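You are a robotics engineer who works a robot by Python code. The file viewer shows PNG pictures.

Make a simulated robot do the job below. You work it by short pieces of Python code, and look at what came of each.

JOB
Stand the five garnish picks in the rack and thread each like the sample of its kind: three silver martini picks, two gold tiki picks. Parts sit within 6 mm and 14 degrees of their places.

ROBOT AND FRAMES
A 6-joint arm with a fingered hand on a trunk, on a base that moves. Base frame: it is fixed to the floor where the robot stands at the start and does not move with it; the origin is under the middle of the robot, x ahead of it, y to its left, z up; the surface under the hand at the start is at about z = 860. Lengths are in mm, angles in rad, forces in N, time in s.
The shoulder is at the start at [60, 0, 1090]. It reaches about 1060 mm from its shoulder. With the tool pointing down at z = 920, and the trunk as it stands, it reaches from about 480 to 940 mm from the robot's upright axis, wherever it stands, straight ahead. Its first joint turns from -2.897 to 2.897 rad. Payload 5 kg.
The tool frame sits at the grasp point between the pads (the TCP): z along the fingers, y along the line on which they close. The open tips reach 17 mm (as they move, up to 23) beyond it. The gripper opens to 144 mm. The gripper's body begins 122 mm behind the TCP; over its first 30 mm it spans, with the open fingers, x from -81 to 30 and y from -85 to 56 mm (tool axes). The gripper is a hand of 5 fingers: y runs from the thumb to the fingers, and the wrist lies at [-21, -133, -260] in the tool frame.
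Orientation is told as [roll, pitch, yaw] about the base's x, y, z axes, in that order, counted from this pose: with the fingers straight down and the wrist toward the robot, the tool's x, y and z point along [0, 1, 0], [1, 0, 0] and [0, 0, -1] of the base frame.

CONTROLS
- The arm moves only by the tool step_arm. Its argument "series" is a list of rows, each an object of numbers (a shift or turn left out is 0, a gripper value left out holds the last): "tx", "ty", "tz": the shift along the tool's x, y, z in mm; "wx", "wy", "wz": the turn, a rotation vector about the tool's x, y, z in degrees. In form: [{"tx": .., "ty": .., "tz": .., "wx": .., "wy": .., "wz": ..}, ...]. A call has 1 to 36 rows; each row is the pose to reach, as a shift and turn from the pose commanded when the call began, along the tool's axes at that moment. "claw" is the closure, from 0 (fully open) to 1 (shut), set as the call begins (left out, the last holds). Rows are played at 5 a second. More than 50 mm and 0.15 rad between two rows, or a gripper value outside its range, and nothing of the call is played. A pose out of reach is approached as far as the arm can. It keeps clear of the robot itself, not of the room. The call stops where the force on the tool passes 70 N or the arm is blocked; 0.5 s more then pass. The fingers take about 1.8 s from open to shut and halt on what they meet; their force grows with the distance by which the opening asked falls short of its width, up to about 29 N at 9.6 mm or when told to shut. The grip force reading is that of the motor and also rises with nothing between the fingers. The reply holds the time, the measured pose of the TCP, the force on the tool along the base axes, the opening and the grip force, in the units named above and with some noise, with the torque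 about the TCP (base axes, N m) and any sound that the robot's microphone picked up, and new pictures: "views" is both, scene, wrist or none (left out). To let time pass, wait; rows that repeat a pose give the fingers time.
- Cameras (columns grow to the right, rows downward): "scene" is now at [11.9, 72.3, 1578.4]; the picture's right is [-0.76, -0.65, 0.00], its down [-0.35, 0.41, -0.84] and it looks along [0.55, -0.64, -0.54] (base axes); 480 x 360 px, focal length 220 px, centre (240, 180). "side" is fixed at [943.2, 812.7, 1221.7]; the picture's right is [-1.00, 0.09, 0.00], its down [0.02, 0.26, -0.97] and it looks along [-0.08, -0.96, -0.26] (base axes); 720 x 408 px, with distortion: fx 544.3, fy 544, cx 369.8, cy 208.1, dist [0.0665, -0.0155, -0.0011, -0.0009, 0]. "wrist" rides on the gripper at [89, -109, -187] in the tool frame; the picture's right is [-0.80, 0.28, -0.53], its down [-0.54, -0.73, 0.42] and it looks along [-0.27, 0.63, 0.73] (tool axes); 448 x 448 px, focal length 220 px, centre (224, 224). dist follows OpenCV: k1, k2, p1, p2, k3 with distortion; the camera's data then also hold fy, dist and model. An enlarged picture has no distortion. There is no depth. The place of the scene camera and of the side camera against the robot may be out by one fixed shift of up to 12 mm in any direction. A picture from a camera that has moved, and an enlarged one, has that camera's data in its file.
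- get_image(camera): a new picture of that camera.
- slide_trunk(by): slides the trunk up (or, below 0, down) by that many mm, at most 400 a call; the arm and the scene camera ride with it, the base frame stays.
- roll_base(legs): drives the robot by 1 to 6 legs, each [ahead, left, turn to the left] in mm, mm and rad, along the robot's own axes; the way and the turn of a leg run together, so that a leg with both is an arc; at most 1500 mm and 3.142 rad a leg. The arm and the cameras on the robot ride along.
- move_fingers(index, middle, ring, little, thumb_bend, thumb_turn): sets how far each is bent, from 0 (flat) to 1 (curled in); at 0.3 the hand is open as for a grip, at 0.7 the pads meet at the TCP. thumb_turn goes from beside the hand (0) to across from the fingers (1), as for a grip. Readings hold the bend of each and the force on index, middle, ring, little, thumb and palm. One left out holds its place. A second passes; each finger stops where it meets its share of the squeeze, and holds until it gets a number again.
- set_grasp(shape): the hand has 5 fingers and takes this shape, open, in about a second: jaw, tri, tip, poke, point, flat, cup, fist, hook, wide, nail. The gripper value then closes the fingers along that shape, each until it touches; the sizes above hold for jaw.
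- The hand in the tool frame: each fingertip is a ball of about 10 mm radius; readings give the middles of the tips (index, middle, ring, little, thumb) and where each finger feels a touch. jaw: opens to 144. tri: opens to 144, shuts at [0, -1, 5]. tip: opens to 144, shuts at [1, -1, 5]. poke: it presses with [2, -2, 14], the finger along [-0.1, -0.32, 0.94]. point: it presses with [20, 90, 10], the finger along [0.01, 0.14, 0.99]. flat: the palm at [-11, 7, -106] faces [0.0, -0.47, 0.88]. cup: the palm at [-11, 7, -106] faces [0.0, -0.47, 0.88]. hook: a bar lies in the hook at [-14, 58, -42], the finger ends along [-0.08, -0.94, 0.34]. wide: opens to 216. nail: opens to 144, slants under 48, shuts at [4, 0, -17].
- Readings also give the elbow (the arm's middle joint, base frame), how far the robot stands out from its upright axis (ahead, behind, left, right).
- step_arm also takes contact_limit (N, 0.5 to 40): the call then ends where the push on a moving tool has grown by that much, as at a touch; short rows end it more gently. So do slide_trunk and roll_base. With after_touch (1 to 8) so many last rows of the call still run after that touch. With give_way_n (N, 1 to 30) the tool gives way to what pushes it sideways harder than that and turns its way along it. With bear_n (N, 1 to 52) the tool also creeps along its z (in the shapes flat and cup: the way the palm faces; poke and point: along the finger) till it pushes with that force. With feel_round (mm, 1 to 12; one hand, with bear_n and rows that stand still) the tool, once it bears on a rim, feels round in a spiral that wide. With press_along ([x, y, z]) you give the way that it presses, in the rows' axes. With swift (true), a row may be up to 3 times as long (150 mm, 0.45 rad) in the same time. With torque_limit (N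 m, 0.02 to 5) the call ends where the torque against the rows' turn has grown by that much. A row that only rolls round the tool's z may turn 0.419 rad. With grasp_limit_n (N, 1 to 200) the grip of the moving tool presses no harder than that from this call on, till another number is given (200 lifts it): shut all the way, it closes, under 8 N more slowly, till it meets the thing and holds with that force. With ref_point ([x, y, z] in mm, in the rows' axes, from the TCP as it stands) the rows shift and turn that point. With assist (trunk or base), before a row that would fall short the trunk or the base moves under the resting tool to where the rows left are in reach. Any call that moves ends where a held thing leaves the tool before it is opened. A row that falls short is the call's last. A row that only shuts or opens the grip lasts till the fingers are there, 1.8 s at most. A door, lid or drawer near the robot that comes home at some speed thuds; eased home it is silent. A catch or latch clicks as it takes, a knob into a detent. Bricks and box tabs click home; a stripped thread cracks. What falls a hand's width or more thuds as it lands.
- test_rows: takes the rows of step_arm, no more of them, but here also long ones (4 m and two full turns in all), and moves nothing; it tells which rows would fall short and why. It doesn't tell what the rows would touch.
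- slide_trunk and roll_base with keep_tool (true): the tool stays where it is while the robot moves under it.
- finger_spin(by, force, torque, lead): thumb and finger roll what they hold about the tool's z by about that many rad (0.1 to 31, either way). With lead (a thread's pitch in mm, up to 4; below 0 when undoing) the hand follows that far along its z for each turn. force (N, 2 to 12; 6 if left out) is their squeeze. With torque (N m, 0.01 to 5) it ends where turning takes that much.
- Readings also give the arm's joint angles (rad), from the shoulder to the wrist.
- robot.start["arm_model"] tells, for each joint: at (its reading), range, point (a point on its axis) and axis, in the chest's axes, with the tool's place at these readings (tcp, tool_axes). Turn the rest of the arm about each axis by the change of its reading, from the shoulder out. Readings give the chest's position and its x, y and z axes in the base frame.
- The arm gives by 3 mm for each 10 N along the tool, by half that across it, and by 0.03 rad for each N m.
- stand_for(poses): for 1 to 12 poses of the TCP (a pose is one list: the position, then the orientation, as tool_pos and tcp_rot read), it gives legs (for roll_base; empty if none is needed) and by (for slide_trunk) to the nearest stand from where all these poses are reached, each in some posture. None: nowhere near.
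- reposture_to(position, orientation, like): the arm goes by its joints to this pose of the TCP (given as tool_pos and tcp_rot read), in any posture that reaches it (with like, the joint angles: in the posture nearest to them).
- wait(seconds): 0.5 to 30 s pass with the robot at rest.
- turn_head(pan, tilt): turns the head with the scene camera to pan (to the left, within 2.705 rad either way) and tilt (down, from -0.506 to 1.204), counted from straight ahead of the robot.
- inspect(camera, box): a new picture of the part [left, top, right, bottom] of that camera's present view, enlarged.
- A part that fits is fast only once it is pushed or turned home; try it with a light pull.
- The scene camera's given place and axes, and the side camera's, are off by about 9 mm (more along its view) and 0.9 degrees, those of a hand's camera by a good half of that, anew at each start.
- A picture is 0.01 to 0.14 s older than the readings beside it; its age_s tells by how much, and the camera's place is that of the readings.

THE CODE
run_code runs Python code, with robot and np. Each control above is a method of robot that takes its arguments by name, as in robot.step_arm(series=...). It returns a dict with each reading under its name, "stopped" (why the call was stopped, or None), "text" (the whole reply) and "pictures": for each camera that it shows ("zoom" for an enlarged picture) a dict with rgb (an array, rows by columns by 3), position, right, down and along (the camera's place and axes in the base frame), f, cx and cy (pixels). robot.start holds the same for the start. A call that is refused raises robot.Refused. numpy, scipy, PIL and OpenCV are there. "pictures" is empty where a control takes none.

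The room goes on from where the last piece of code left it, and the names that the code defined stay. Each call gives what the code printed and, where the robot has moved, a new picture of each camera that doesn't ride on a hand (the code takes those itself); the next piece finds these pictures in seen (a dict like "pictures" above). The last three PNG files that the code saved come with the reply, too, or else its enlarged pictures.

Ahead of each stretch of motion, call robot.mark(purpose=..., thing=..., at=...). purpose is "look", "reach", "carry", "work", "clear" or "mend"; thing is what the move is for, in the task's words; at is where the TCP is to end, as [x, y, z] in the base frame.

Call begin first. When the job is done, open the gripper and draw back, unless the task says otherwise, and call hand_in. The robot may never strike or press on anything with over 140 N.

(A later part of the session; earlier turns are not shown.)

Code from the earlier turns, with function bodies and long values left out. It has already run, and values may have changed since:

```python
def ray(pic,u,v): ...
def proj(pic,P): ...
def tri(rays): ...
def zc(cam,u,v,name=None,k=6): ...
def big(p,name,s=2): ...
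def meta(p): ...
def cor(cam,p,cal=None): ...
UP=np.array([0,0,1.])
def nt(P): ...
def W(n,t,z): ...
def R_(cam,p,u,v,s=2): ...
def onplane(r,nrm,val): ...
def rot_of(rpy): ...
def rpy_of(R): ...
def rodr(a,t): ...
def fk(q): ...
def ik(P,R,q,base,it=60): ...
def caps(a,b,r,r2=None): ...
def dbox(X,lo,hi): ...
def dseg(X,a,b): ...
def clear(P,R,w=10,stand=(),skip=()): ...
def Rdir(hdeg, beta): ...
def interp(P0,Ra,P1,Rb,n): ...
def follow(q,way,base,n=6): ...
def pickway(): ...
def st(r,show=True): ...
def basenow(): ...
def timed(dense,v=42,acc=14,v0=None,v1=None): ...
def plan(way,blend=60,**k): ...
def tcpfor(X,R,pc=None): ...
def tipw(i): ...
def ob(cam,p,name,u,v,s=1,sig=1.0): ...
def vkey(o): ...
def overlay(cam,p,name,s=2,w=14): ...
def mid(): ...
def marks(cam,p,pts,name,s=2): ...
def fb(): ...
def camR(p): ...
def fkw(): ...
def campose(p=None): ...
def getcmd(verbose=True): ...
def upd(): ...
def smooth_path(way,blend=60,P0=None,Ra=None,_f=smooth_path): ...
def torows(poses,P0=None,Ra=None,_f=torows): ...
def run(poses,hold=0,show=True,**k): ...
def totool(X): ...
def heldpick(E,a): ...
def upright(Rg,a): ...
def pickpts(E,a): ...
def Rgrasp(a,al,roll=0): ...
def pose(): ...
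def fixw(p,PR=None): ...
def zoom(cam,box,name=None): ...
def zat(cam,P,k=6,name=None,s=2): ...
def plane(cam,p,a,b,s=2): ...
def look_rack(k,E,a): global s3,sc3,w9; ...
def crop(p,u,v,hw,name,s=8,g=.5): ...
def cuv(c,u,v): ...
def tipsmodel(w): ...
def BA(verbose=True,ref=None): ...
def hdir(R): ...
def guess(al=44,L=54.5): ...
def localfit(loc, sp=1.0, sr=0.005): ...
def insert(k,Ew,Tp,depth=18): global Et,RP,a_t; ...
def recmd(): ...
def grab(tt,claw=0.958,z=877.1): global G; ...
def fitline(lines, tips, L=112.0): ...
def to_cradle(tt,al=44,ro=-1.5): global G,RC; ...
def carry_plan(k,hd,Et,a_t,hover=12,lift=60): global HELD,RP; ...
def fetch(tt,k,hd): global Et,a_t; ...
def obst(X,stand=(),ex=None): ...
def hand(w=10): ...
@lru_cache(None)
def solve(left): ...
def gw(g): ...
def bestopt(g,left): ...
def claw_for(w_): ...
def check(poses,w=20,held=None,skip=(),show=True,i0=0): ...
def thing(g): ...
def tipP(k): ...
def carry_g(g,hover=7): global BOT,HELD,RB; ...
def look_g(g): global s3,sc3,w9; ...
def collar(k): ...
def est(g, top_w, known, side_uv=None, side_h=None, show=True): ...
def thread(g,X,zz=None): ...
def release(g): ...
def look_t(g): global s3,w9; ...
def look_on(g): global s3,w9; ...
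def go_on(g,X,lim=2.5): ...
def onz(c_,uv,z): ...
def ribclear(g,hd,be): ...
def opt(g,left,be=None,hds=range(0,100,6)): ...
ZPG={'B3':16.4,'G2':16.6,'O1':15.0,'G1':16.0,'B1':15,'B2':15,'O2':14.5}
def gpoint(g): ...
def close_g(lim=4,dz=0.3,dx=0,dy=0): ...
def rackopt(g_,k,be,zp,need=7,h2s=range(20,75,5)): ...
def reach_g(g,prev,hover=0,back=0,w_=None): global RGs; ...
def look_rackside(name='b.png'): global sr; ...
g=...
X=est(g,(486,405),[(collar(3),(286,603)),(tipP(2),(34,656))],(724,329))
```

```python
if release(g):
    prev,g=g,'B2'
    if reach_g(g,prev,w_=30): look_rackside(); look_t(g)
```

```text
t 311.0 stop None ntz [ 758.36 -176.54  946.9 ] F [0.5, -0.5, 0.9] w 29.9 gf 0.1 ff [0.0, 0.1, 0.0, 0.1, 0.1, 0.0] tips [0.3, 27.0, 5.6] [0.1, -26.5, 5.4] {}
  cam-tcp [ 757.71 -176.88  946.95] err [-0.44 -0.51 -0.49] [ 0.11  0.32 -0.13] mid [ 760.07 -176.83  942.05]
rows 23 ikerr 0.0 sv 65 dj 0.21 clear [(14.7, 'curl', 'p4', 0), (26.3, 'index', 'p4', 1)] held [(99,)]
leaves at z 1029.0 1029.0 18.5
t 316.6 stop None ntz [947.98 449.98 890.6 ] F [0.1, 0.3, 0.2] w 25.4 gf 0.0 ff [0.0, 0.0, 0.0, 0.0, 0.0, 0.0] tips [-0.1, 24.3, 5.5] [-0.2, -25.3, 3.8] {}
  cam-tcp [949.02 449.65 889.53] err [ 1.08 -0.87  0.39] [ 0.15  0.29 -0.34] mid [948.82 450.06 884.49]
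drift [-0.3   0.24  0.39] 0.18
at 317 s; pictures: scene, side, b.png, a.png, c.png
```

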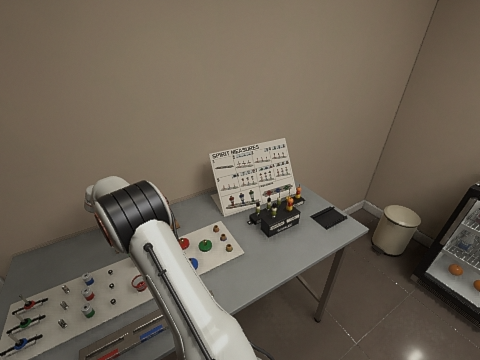

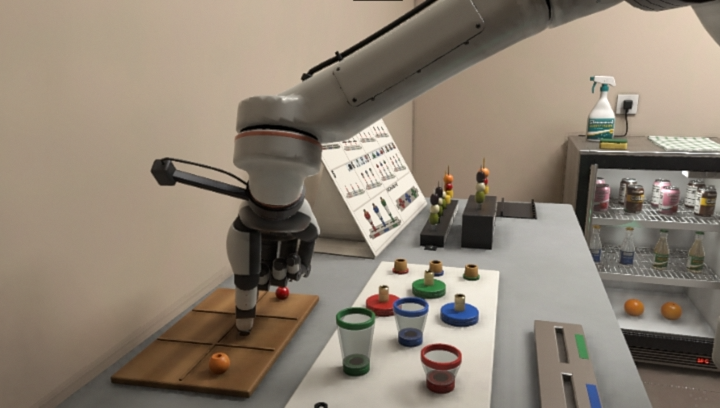

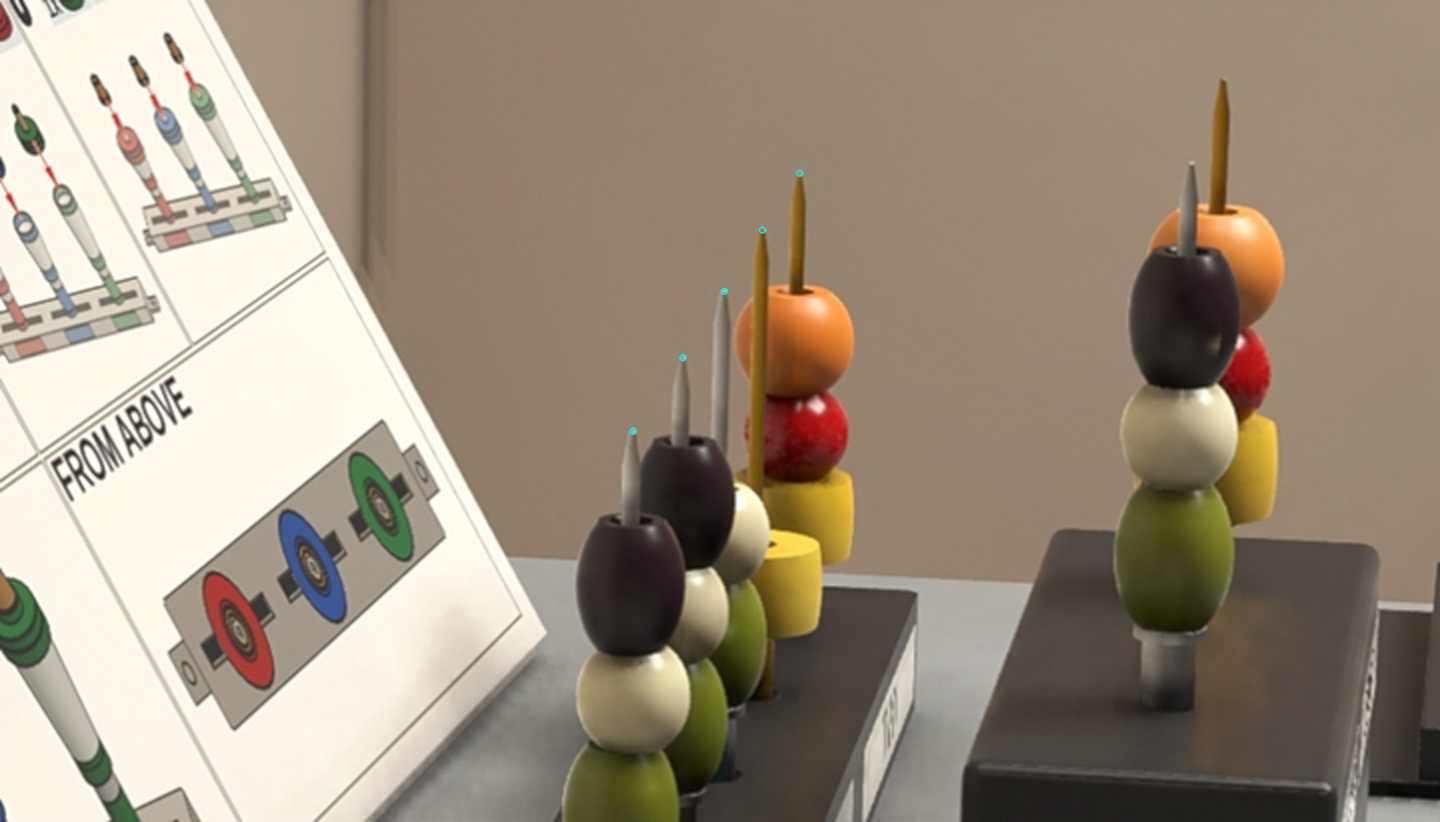

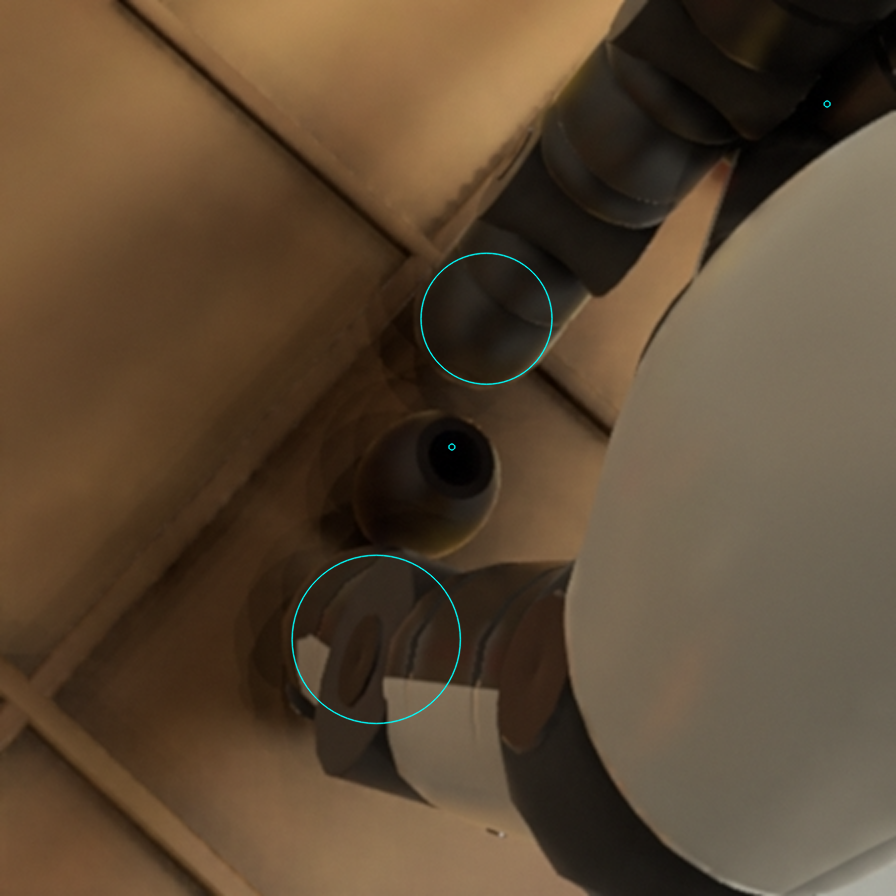

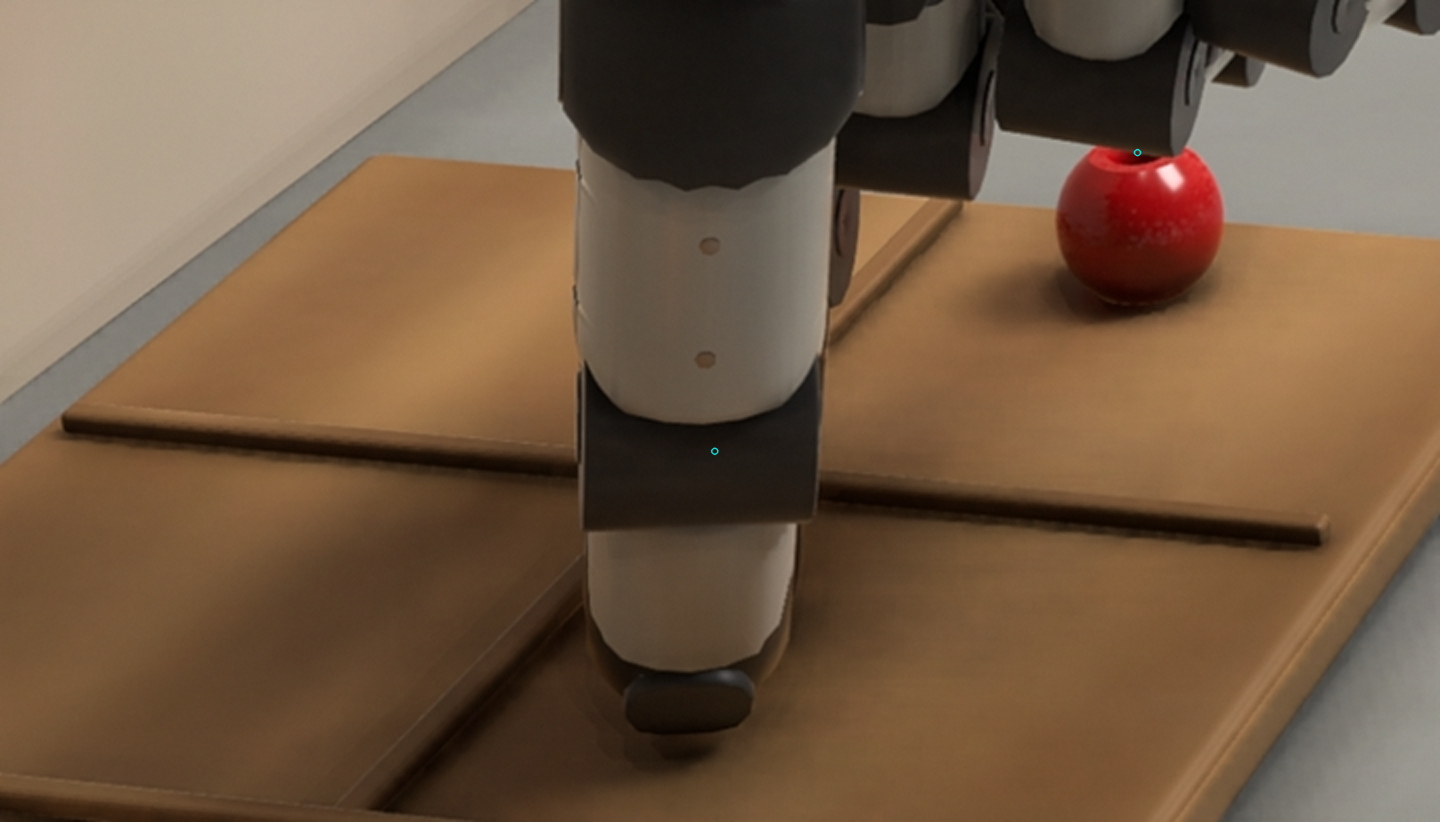

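```python
if close_g(dz=-0.4,dx=-1.1,dy=-.7) and carry_g(g): look_g(g)
```

```text
t 317.3 stop None ntz [948.62 449.99 890.8 ] F [0.6, -0.1, 0.6] w 7.0 gf 4.0 ff [2.6, 0.0, 0.0, 0.0, 2.2, 0.0] tips [1.0, 15.7, 6.6] [1.1, -19.1, 5.2] {'touch': [[0.0, 6.9, 8.0], None, None, None, [1.4, -10.5, 6.8]]}
  cam-tcp [947.11 450.8  890.87] err [0.2  0.17 2.43] [ 0.12  0.09 -0.23] mid [948.55 452.1  882.78]
gap 14.8
rows 20 ikerr 0.0 sv 64 dj 0.22 clear [(16.9, 'thumb', 'p2', 19), (19.3, 'index', 'p2', 18)] held [(4.0, 'p2', 19), (8.3, 'p2', 18)]
t 322.5 stop None ntz [ 757.15 -115.61 1002.3 ] F [-0.3, -0.4, -0.1] w 10.3 gf 3.7 ff [4.4, 0.0, 0.0, 0.0, 4.3, 0.0] tips [1.4, 16.6, 6.2] [0.6, -19.0, 5.2] {'touch': [[0.9, 7.9, 7.3], None, None, None, [2.3, -10.3, 5.4]]}
  cam-tcp [ 758.23 -116.3  1002.84] err [-0.23 -0.45 -0.08] [-0.04  0.12 -0.13] mid [ 759.79 -114.33  997.46]
drift [-0.11  0.3   0.27] 0.1
at 323 s; pictures: scene, side, a.png, c.png, b.png
```

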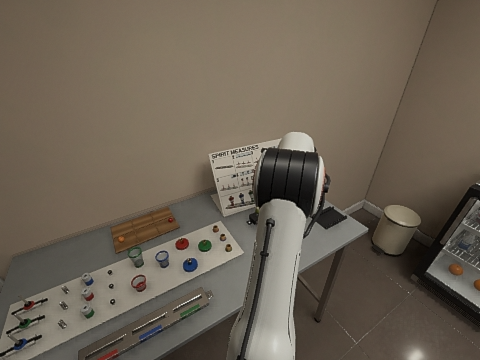

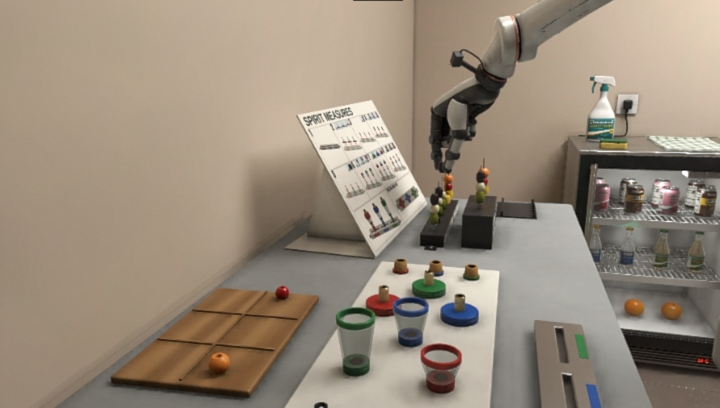

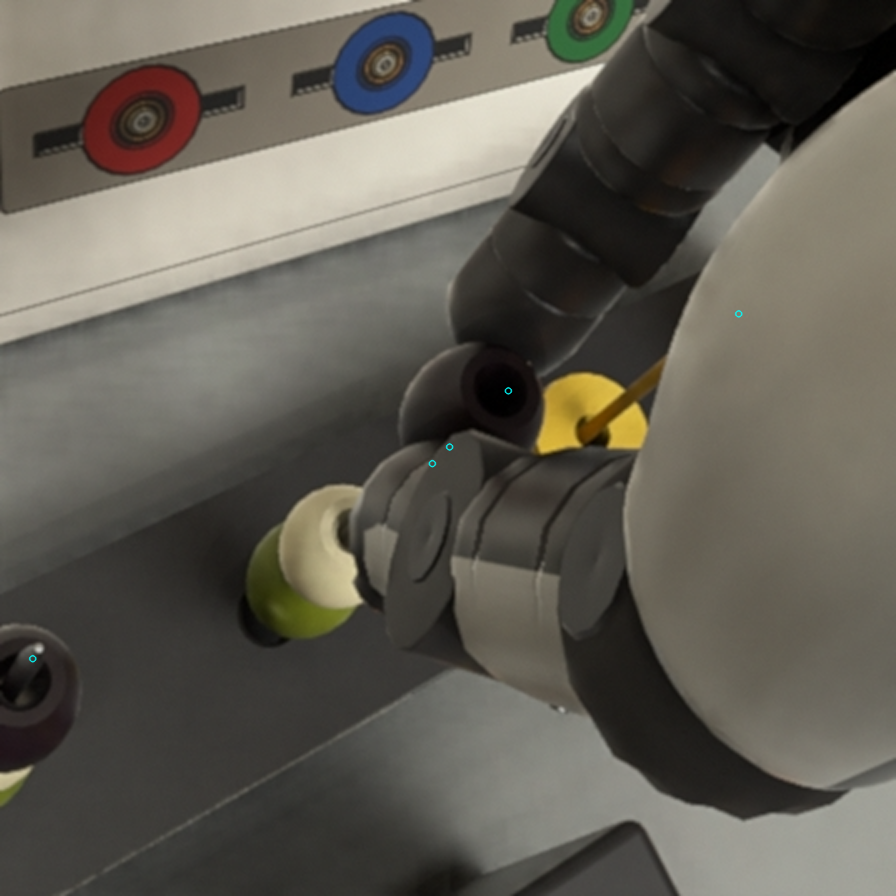

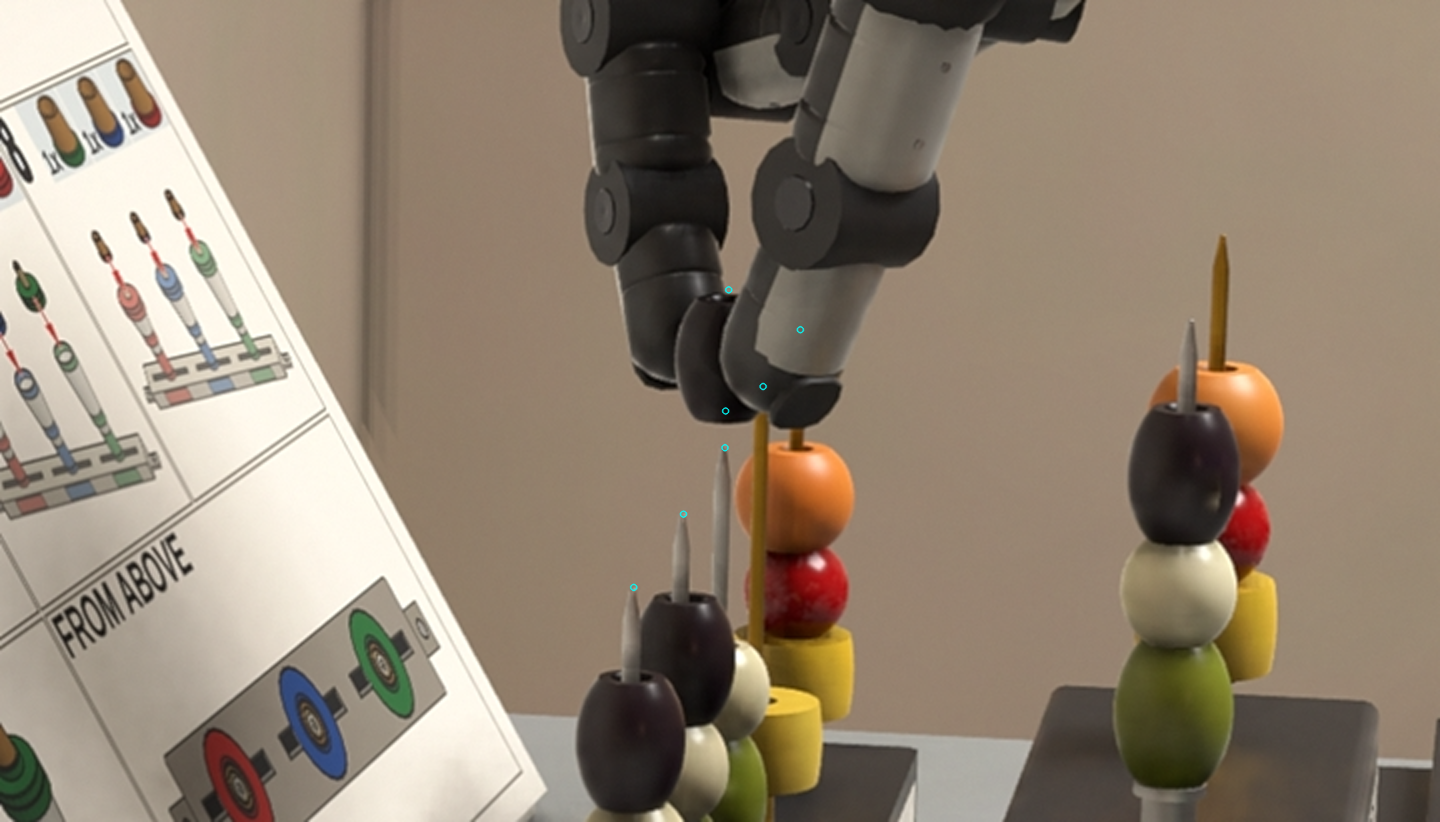

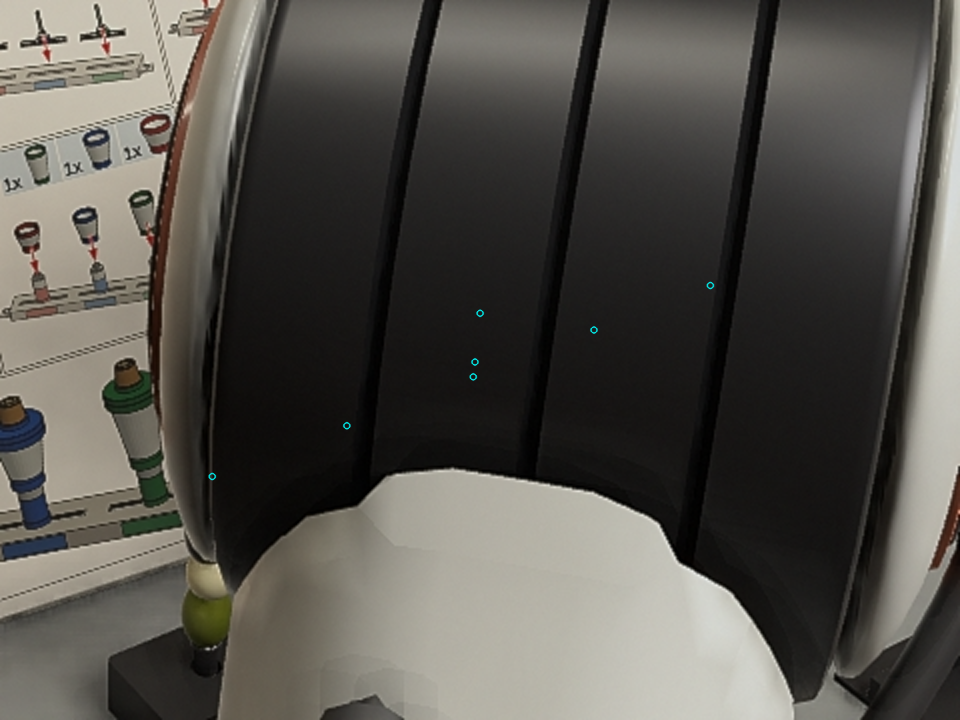

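```python
X=est(g,(499,389),[(collar(3)+UP*16.1,(589,433)),(tipP(1),(39,648))],(728,298))
r=go_on(g,X,lim=3)
```

```text
hand [-0.77  0.87 -0.77] seat [ 0.96 -0.21  0.53] bottom-tip [-0.03  1.49  5.68] res [ 0.2  0.1  0.3  0.  -0.5 -0.  -0.2 -0.3]
t 324.9 stop None ntz [ 757.8  -117.72  960.3 ] F [-0.1, -0.1, -0.1] w 11.2 gf 4.3 ff [4.5, 0.0, 0.1, 0.0, 4.5, 0.1] tips [1.4, 16.6, 6.2] [-0.5, -18.6, 4.2] {'touch': [[0.4, 8.5, 7.1], None, None, None, [1.8, -10.1, 5.7]]}
  cam-tcp [ 758.85 -117.1   961.47] err [ 0.29  0.6  -0.2 ] [ 0.04  0.12 -0.2 ] mid [ 759.55 -116.7   956.58]
at 325 s; pictures: scene, side, c.png, a.png
```

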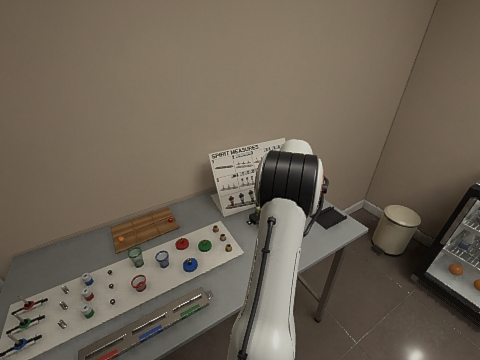

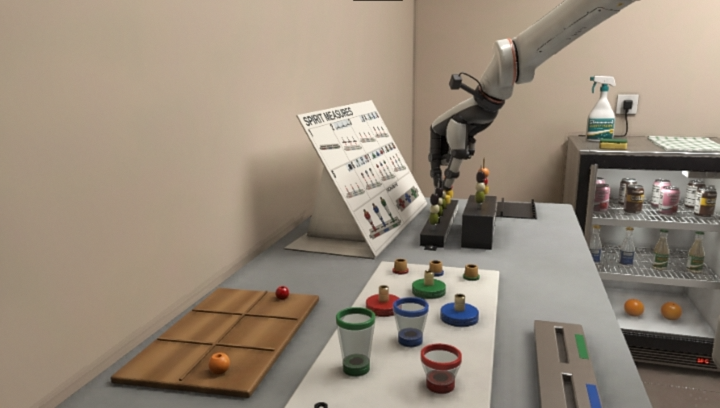

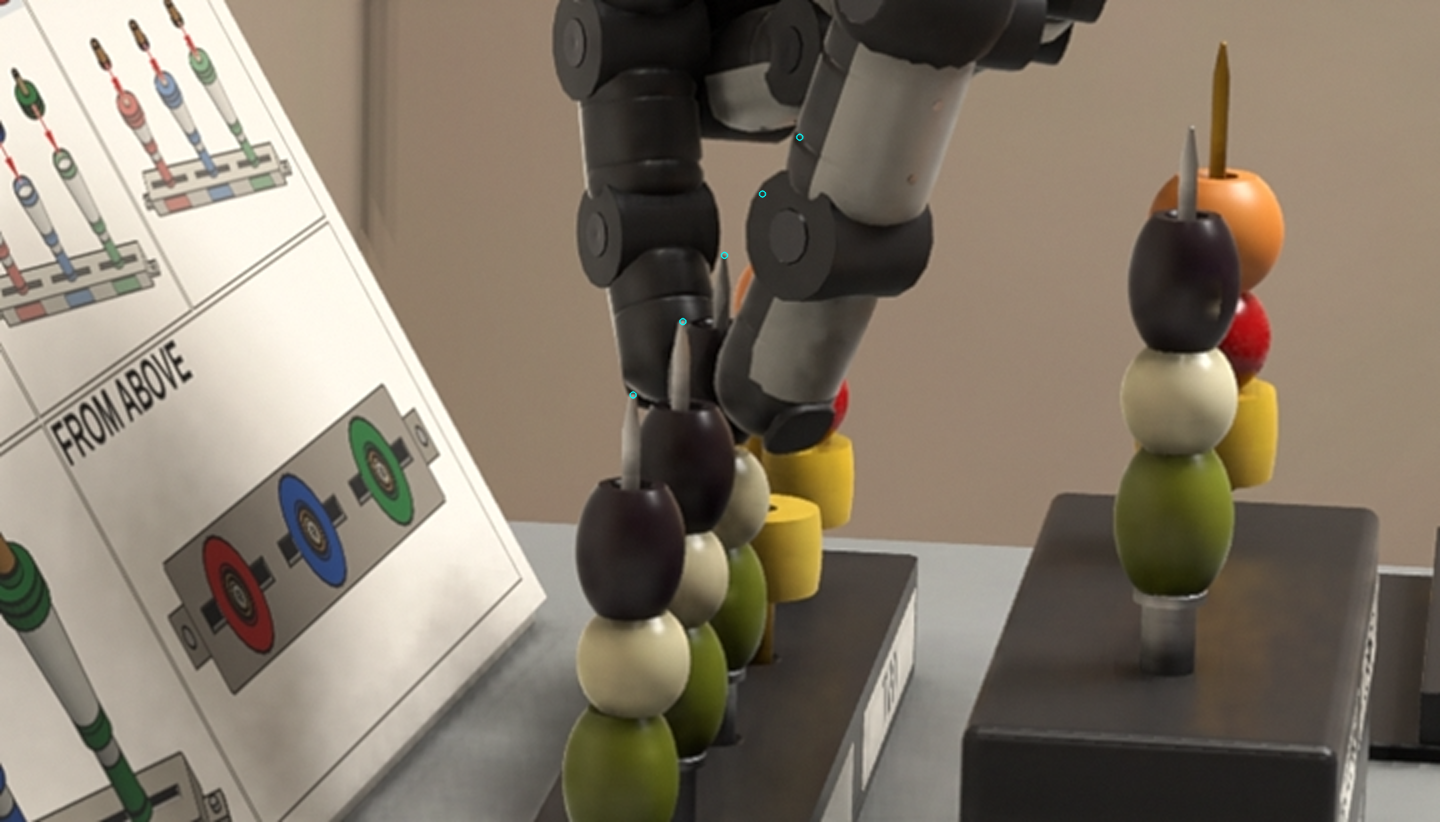

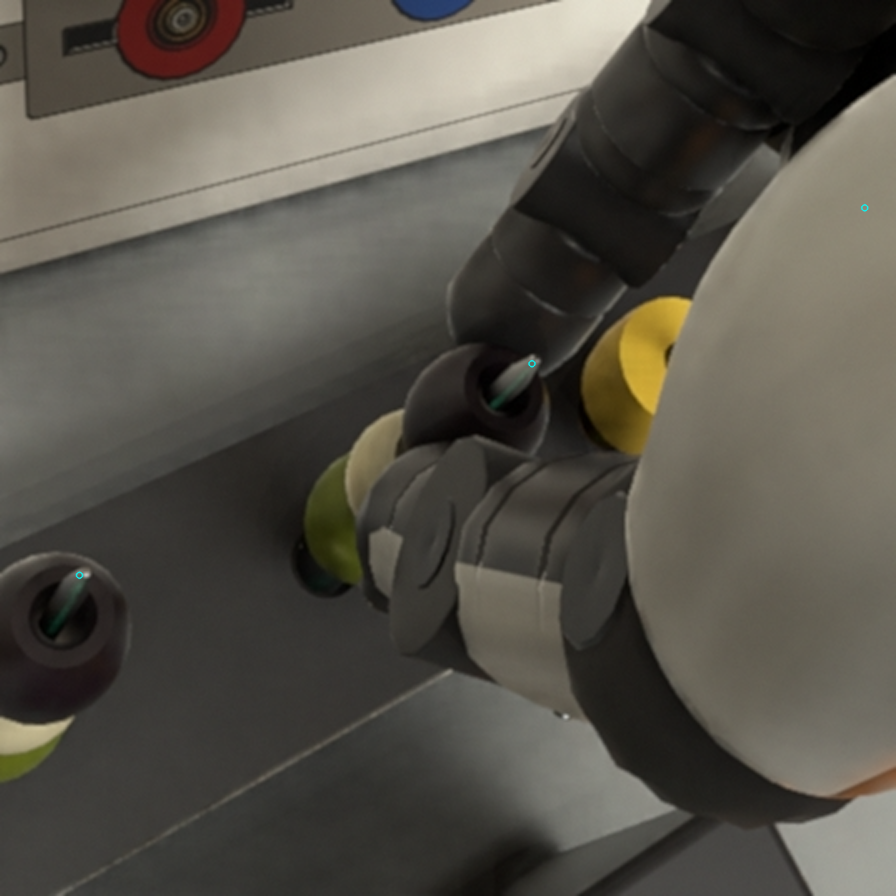

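```python
ZPG['R2']=13.9
if release(g):
    prev,g=g,'R2'
    if reach_g(g,prev,w_=29): look_rackside(); look_t(g)
```

```text
t 326.4 stop None ntz [ 757.74 -117.84  960.7 ] F [-0.3, -0.1, -1.2] w 28.6 gf 0.1 ff [0.0, 0.0, 0.1, 0.0, 0.1, 0.0] tips [1.4, 22.8, 4.4] [-0.8, -24.6, 4.2] {}
  cam-tcp [ 758.88 -117.19  961.99] err [0.32 0.5  0.33] [-0.02  0.12 -0.2 ] mid [ 759.58 -117.21  957.49]
rows 20 ikerr 0.0 sv 64 dj 0.18 clear [(23.8, 'thumb', 'p1', 0), (28.2, 'thumb', 'p1', 1)] held [(99,)]
leaves at z 1029.0 1029.0 29.3
t 331.5 stop None ntz [938.51 351.07 886.8 ] F [0.4, 0.7, 0.4] w 29.5 gf 0.1 ff [0.0, 0.1, 0.0, 0.1, 0.3, 0.1] tips [0.1, 24.0, 4.9] [-0.8, -24.6, 4.2] {'touch': [None, None, None, None, [-7.7, -25.3, 16.9]]}
  cam-tcp [938.82 350.3  886.66] err [-1.09 -1.67 -1.38] [-0.04  0.17 -0.17] mid [940.86 351.58 883.48]
drift [-0.15  0.35 -0.3 ] 0.08
at 332 s; pictures: scene, side, b.png, a.png, c.png
```

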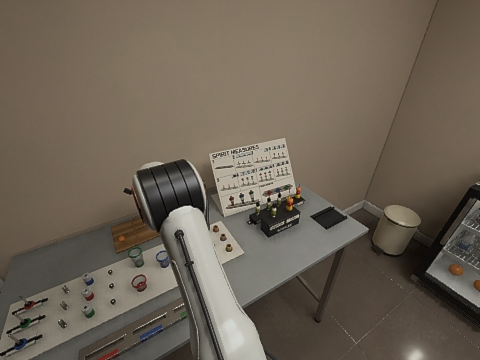

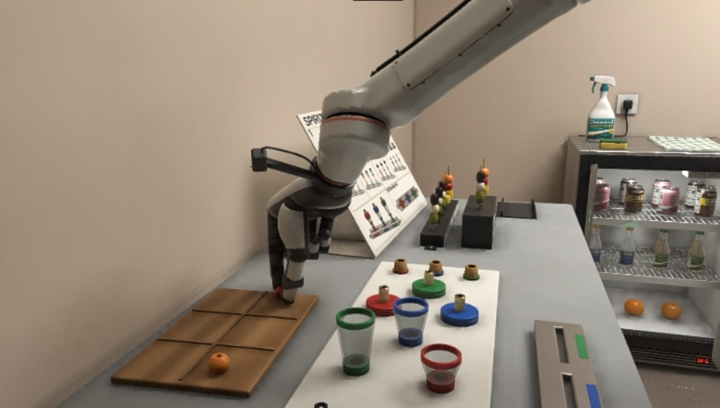

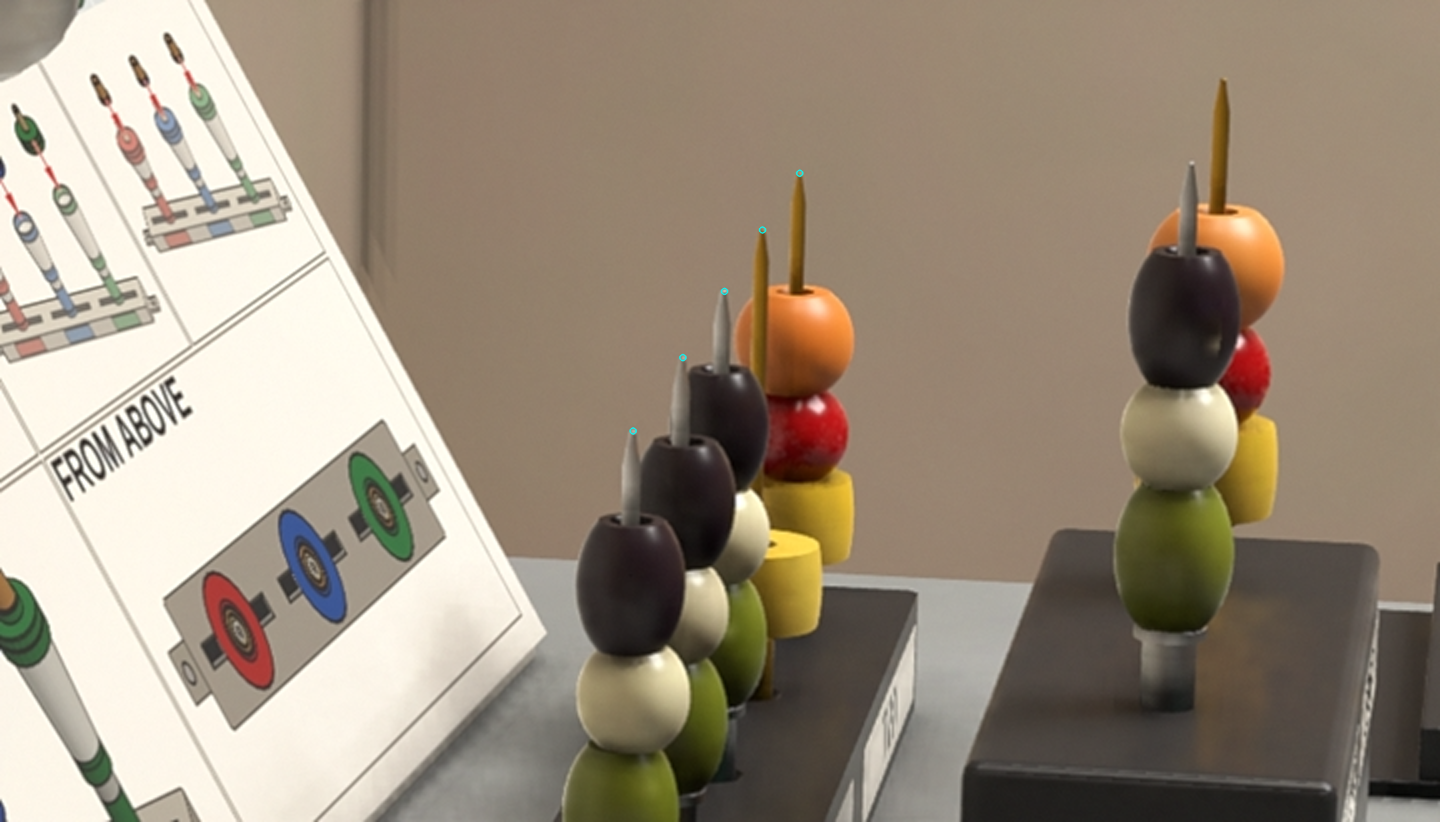

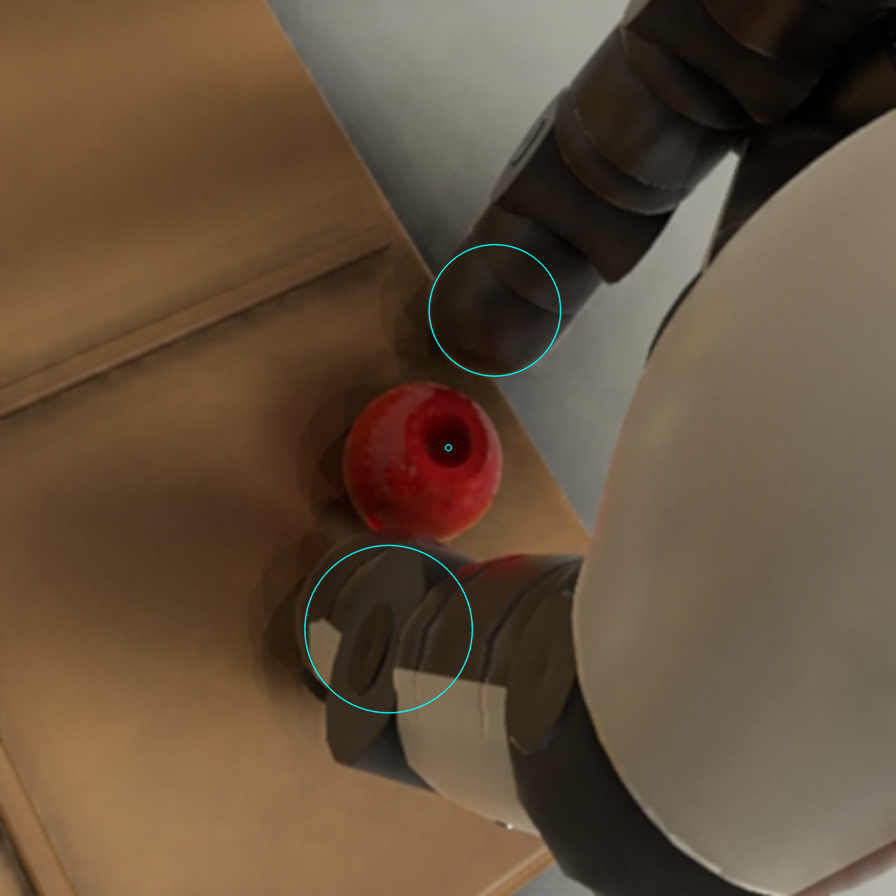

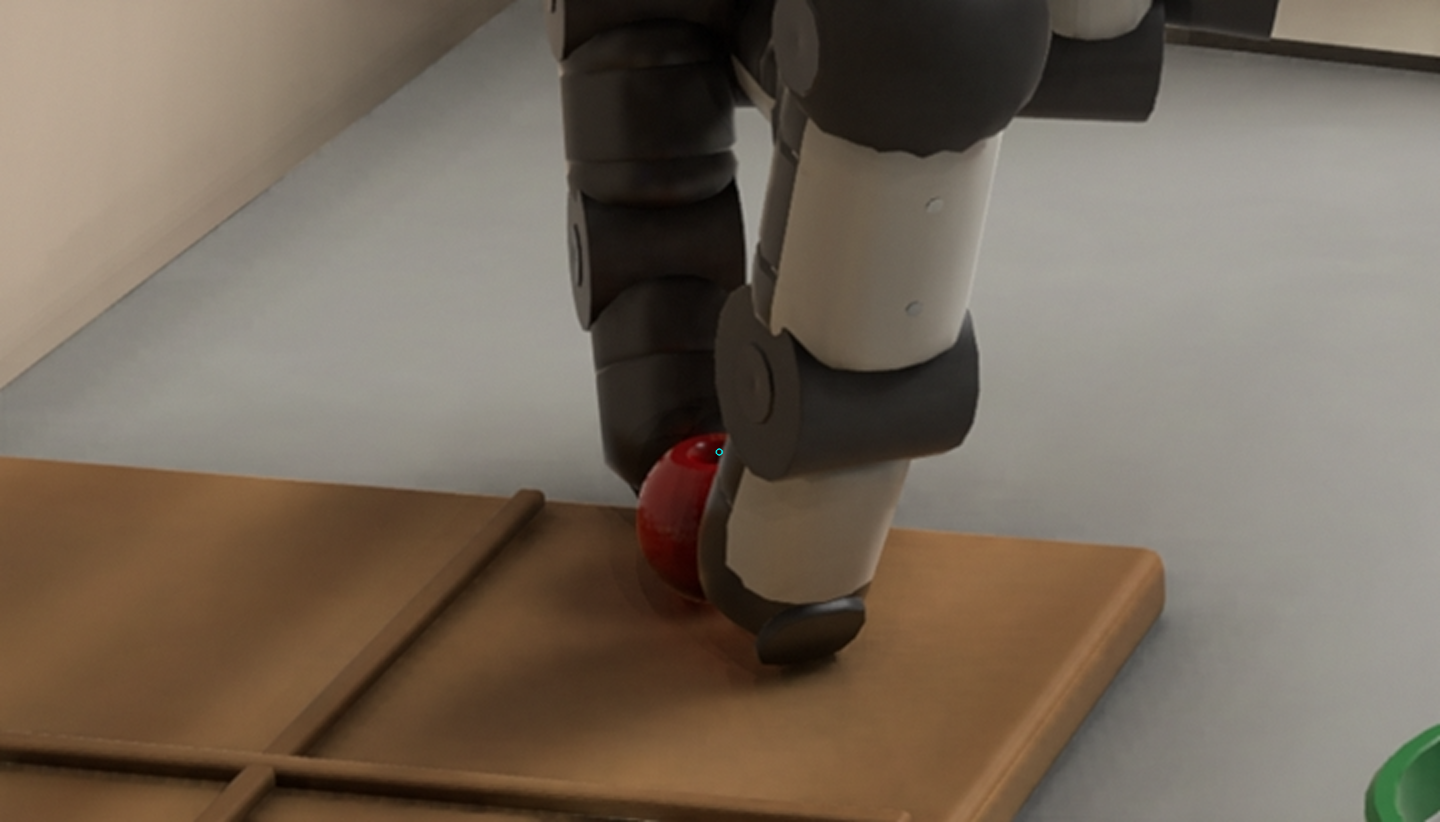

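```python
if close_g(dz=0.5,dx=.4) and carry_g(g): look_g(g)
```

```text
t 332.8 stop None ntz [940.04 352.46 889.1 ] F [-0.4, -0.1, 0.2] w 14.7 gf 3.7 ff [3.1, 0.0, 0.0, 0.1, 3.4, 0.0] tips [1.0, 16.8, 5.7] [0.9, -18.9, 4.2] {'touch': [[0.2, 8.4, 7.1], None, None, None, [0.9, -9.7, 5.8]]}
  cam-tcp [938.66 350.7  888.59] err [-1.67 -1.26 -0.17] [-0.08  0.2  -0.05] mid [941.61 353.25 884.02]
gap 15.7
rows 19 ikerr 0.0 sv 63 dj 0.19 clear [(17.8, 'thumb', 'p3', 18), (20.0, 'index', 'p3', 17)] held [(4.0, 'p3', 18), (8.5, 'p3', 17)]
t 337.7 stop None ntz [ 759.87 -176.32 1002.7 ] F [-1.1, 0.5, -0.3] w 13.4 gf 3.8 ff [3.3, 0.0, 0.1, 0.0, 3.3, 0.0] tips [1.9, 16.2, 5.2] [0.9, -18.9, 4.2] {'touch': [[0.6, 8.7, 7.8], None, None, None, [1.2, -10.7, 6.3]]}
  cam-tcp [ 758.62 -175.1  1003.7 ] err [0.22 0.56 0.38] [ 0.13  0.21 -0.11] mid [ 759.8  -173.86  998.92]
drift [0.2 0.1 0.7] 0.14
at 338 s; pictures: scene, side, a.png, c.png, b.png
```

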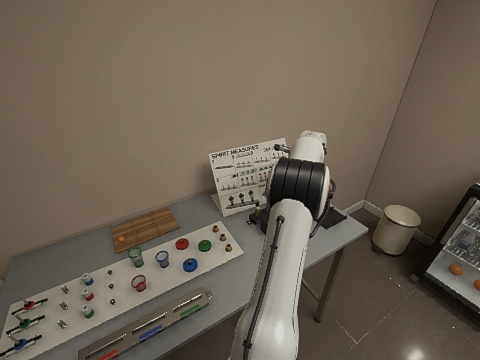

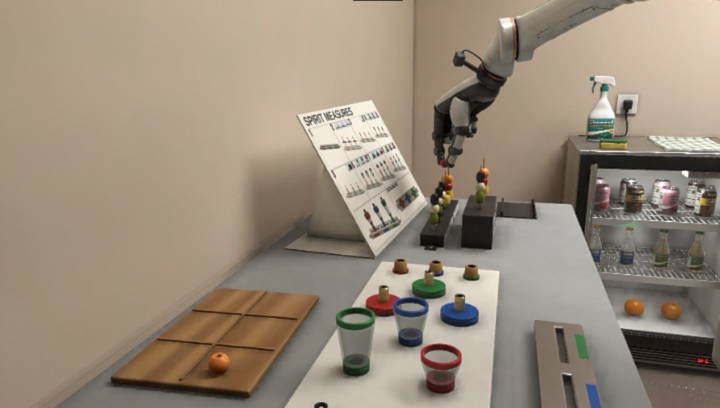

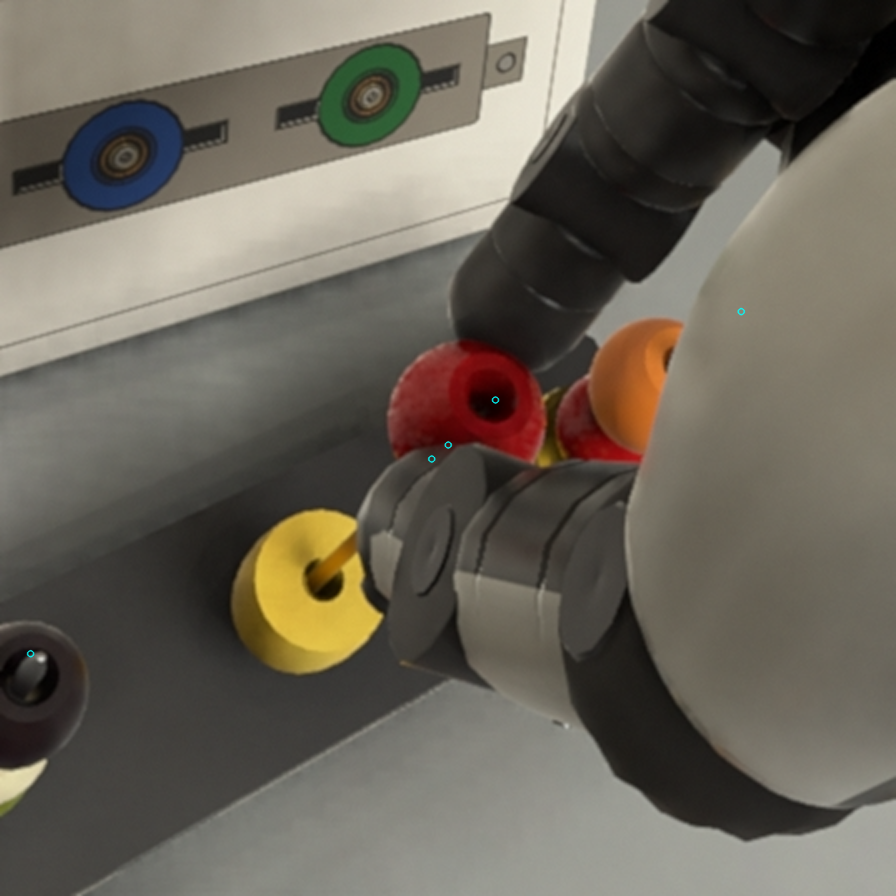

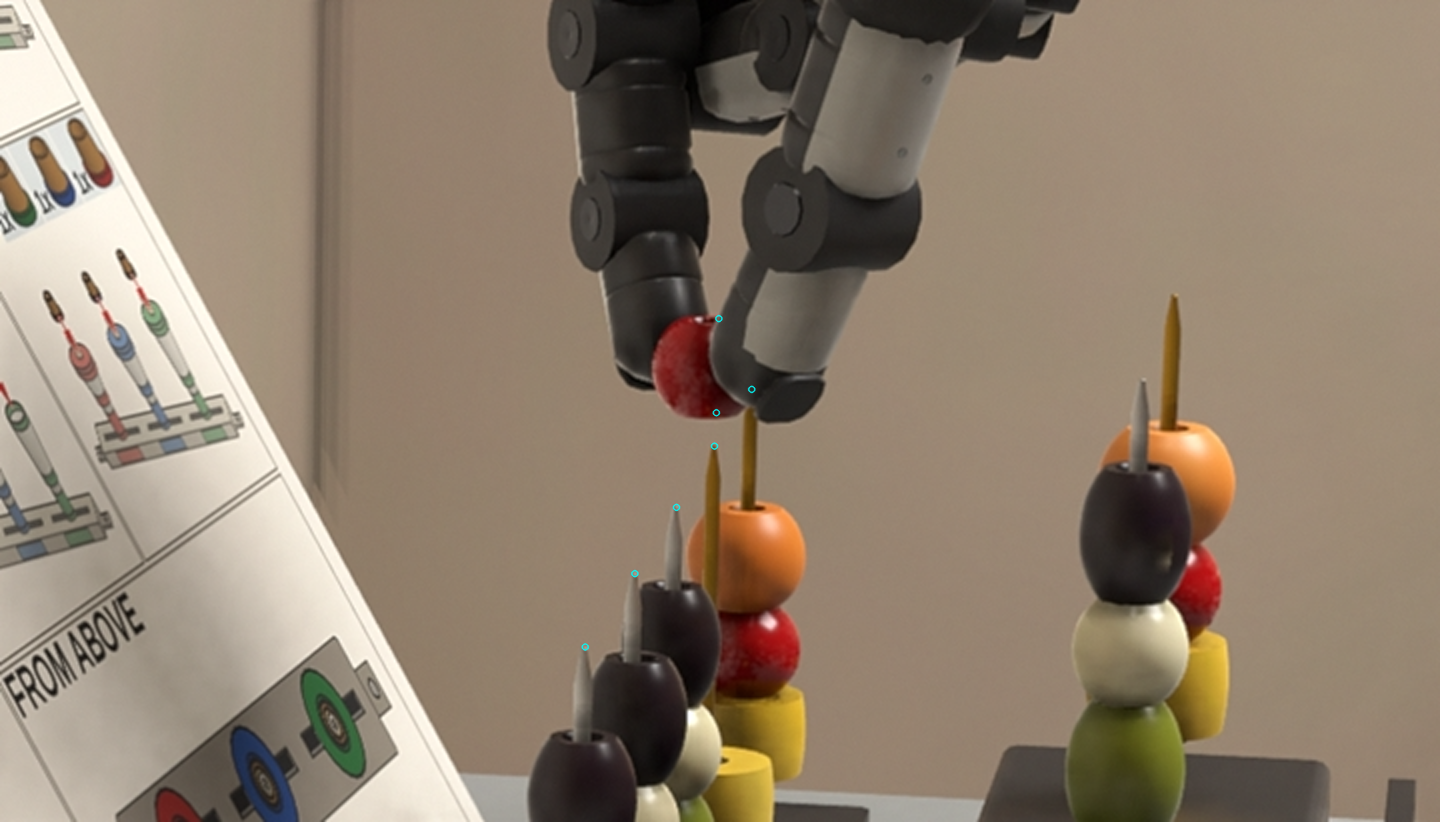

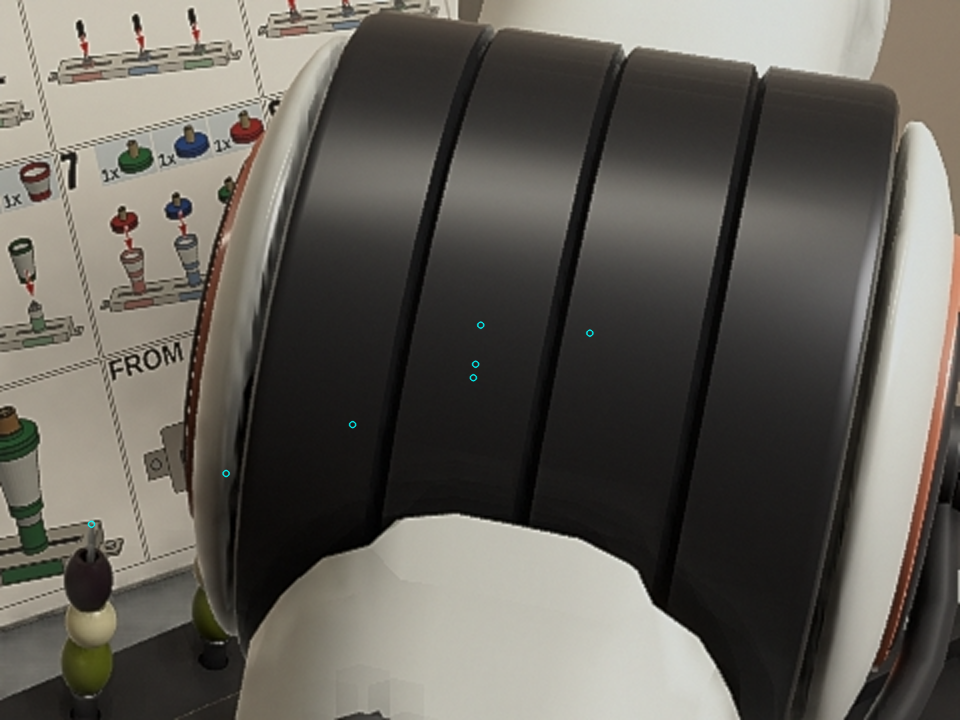

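```python
X=est(g,(491,395),[(collar(3)+UP*16.1,(321,577)),(tipP(2),(42,656))],(708,320))
r=go_on(g,X,lim=3.5)
```

```text
hand [ 0.93  1.07 -0.32] seat [0.76 0.28 0.01] bottom-tip [1.52 1.26 6.27] res [-0.  -0.1 -0.2  0.2 -0.  -0.1  0.3  0. ]
t 340.8 stop None ntz [ 757.84 -177.15  949.5 ] F [-0.3, -0.1, 0.3] w 13.0 gf 4.3 ff [3.4, 0.0, 0.0, 0.0, 3.5, 0.0] tips [1.9, 16.2, 5.2] [0.1, -19.4, 3.9] {'touch': [[0.3, 9.1, 7.4], None, None, None, [1.6, -10.0, 6.4]]}
  cam-tcp [ 757.92 -176.53  948.86] err [ 1.33  0.65 -0.51] [ 0.05 -0.   -0.22] mid [ 757.52 -175.47  945.03]
at 341 s; pictures: scene, side, c.png, a.png
```

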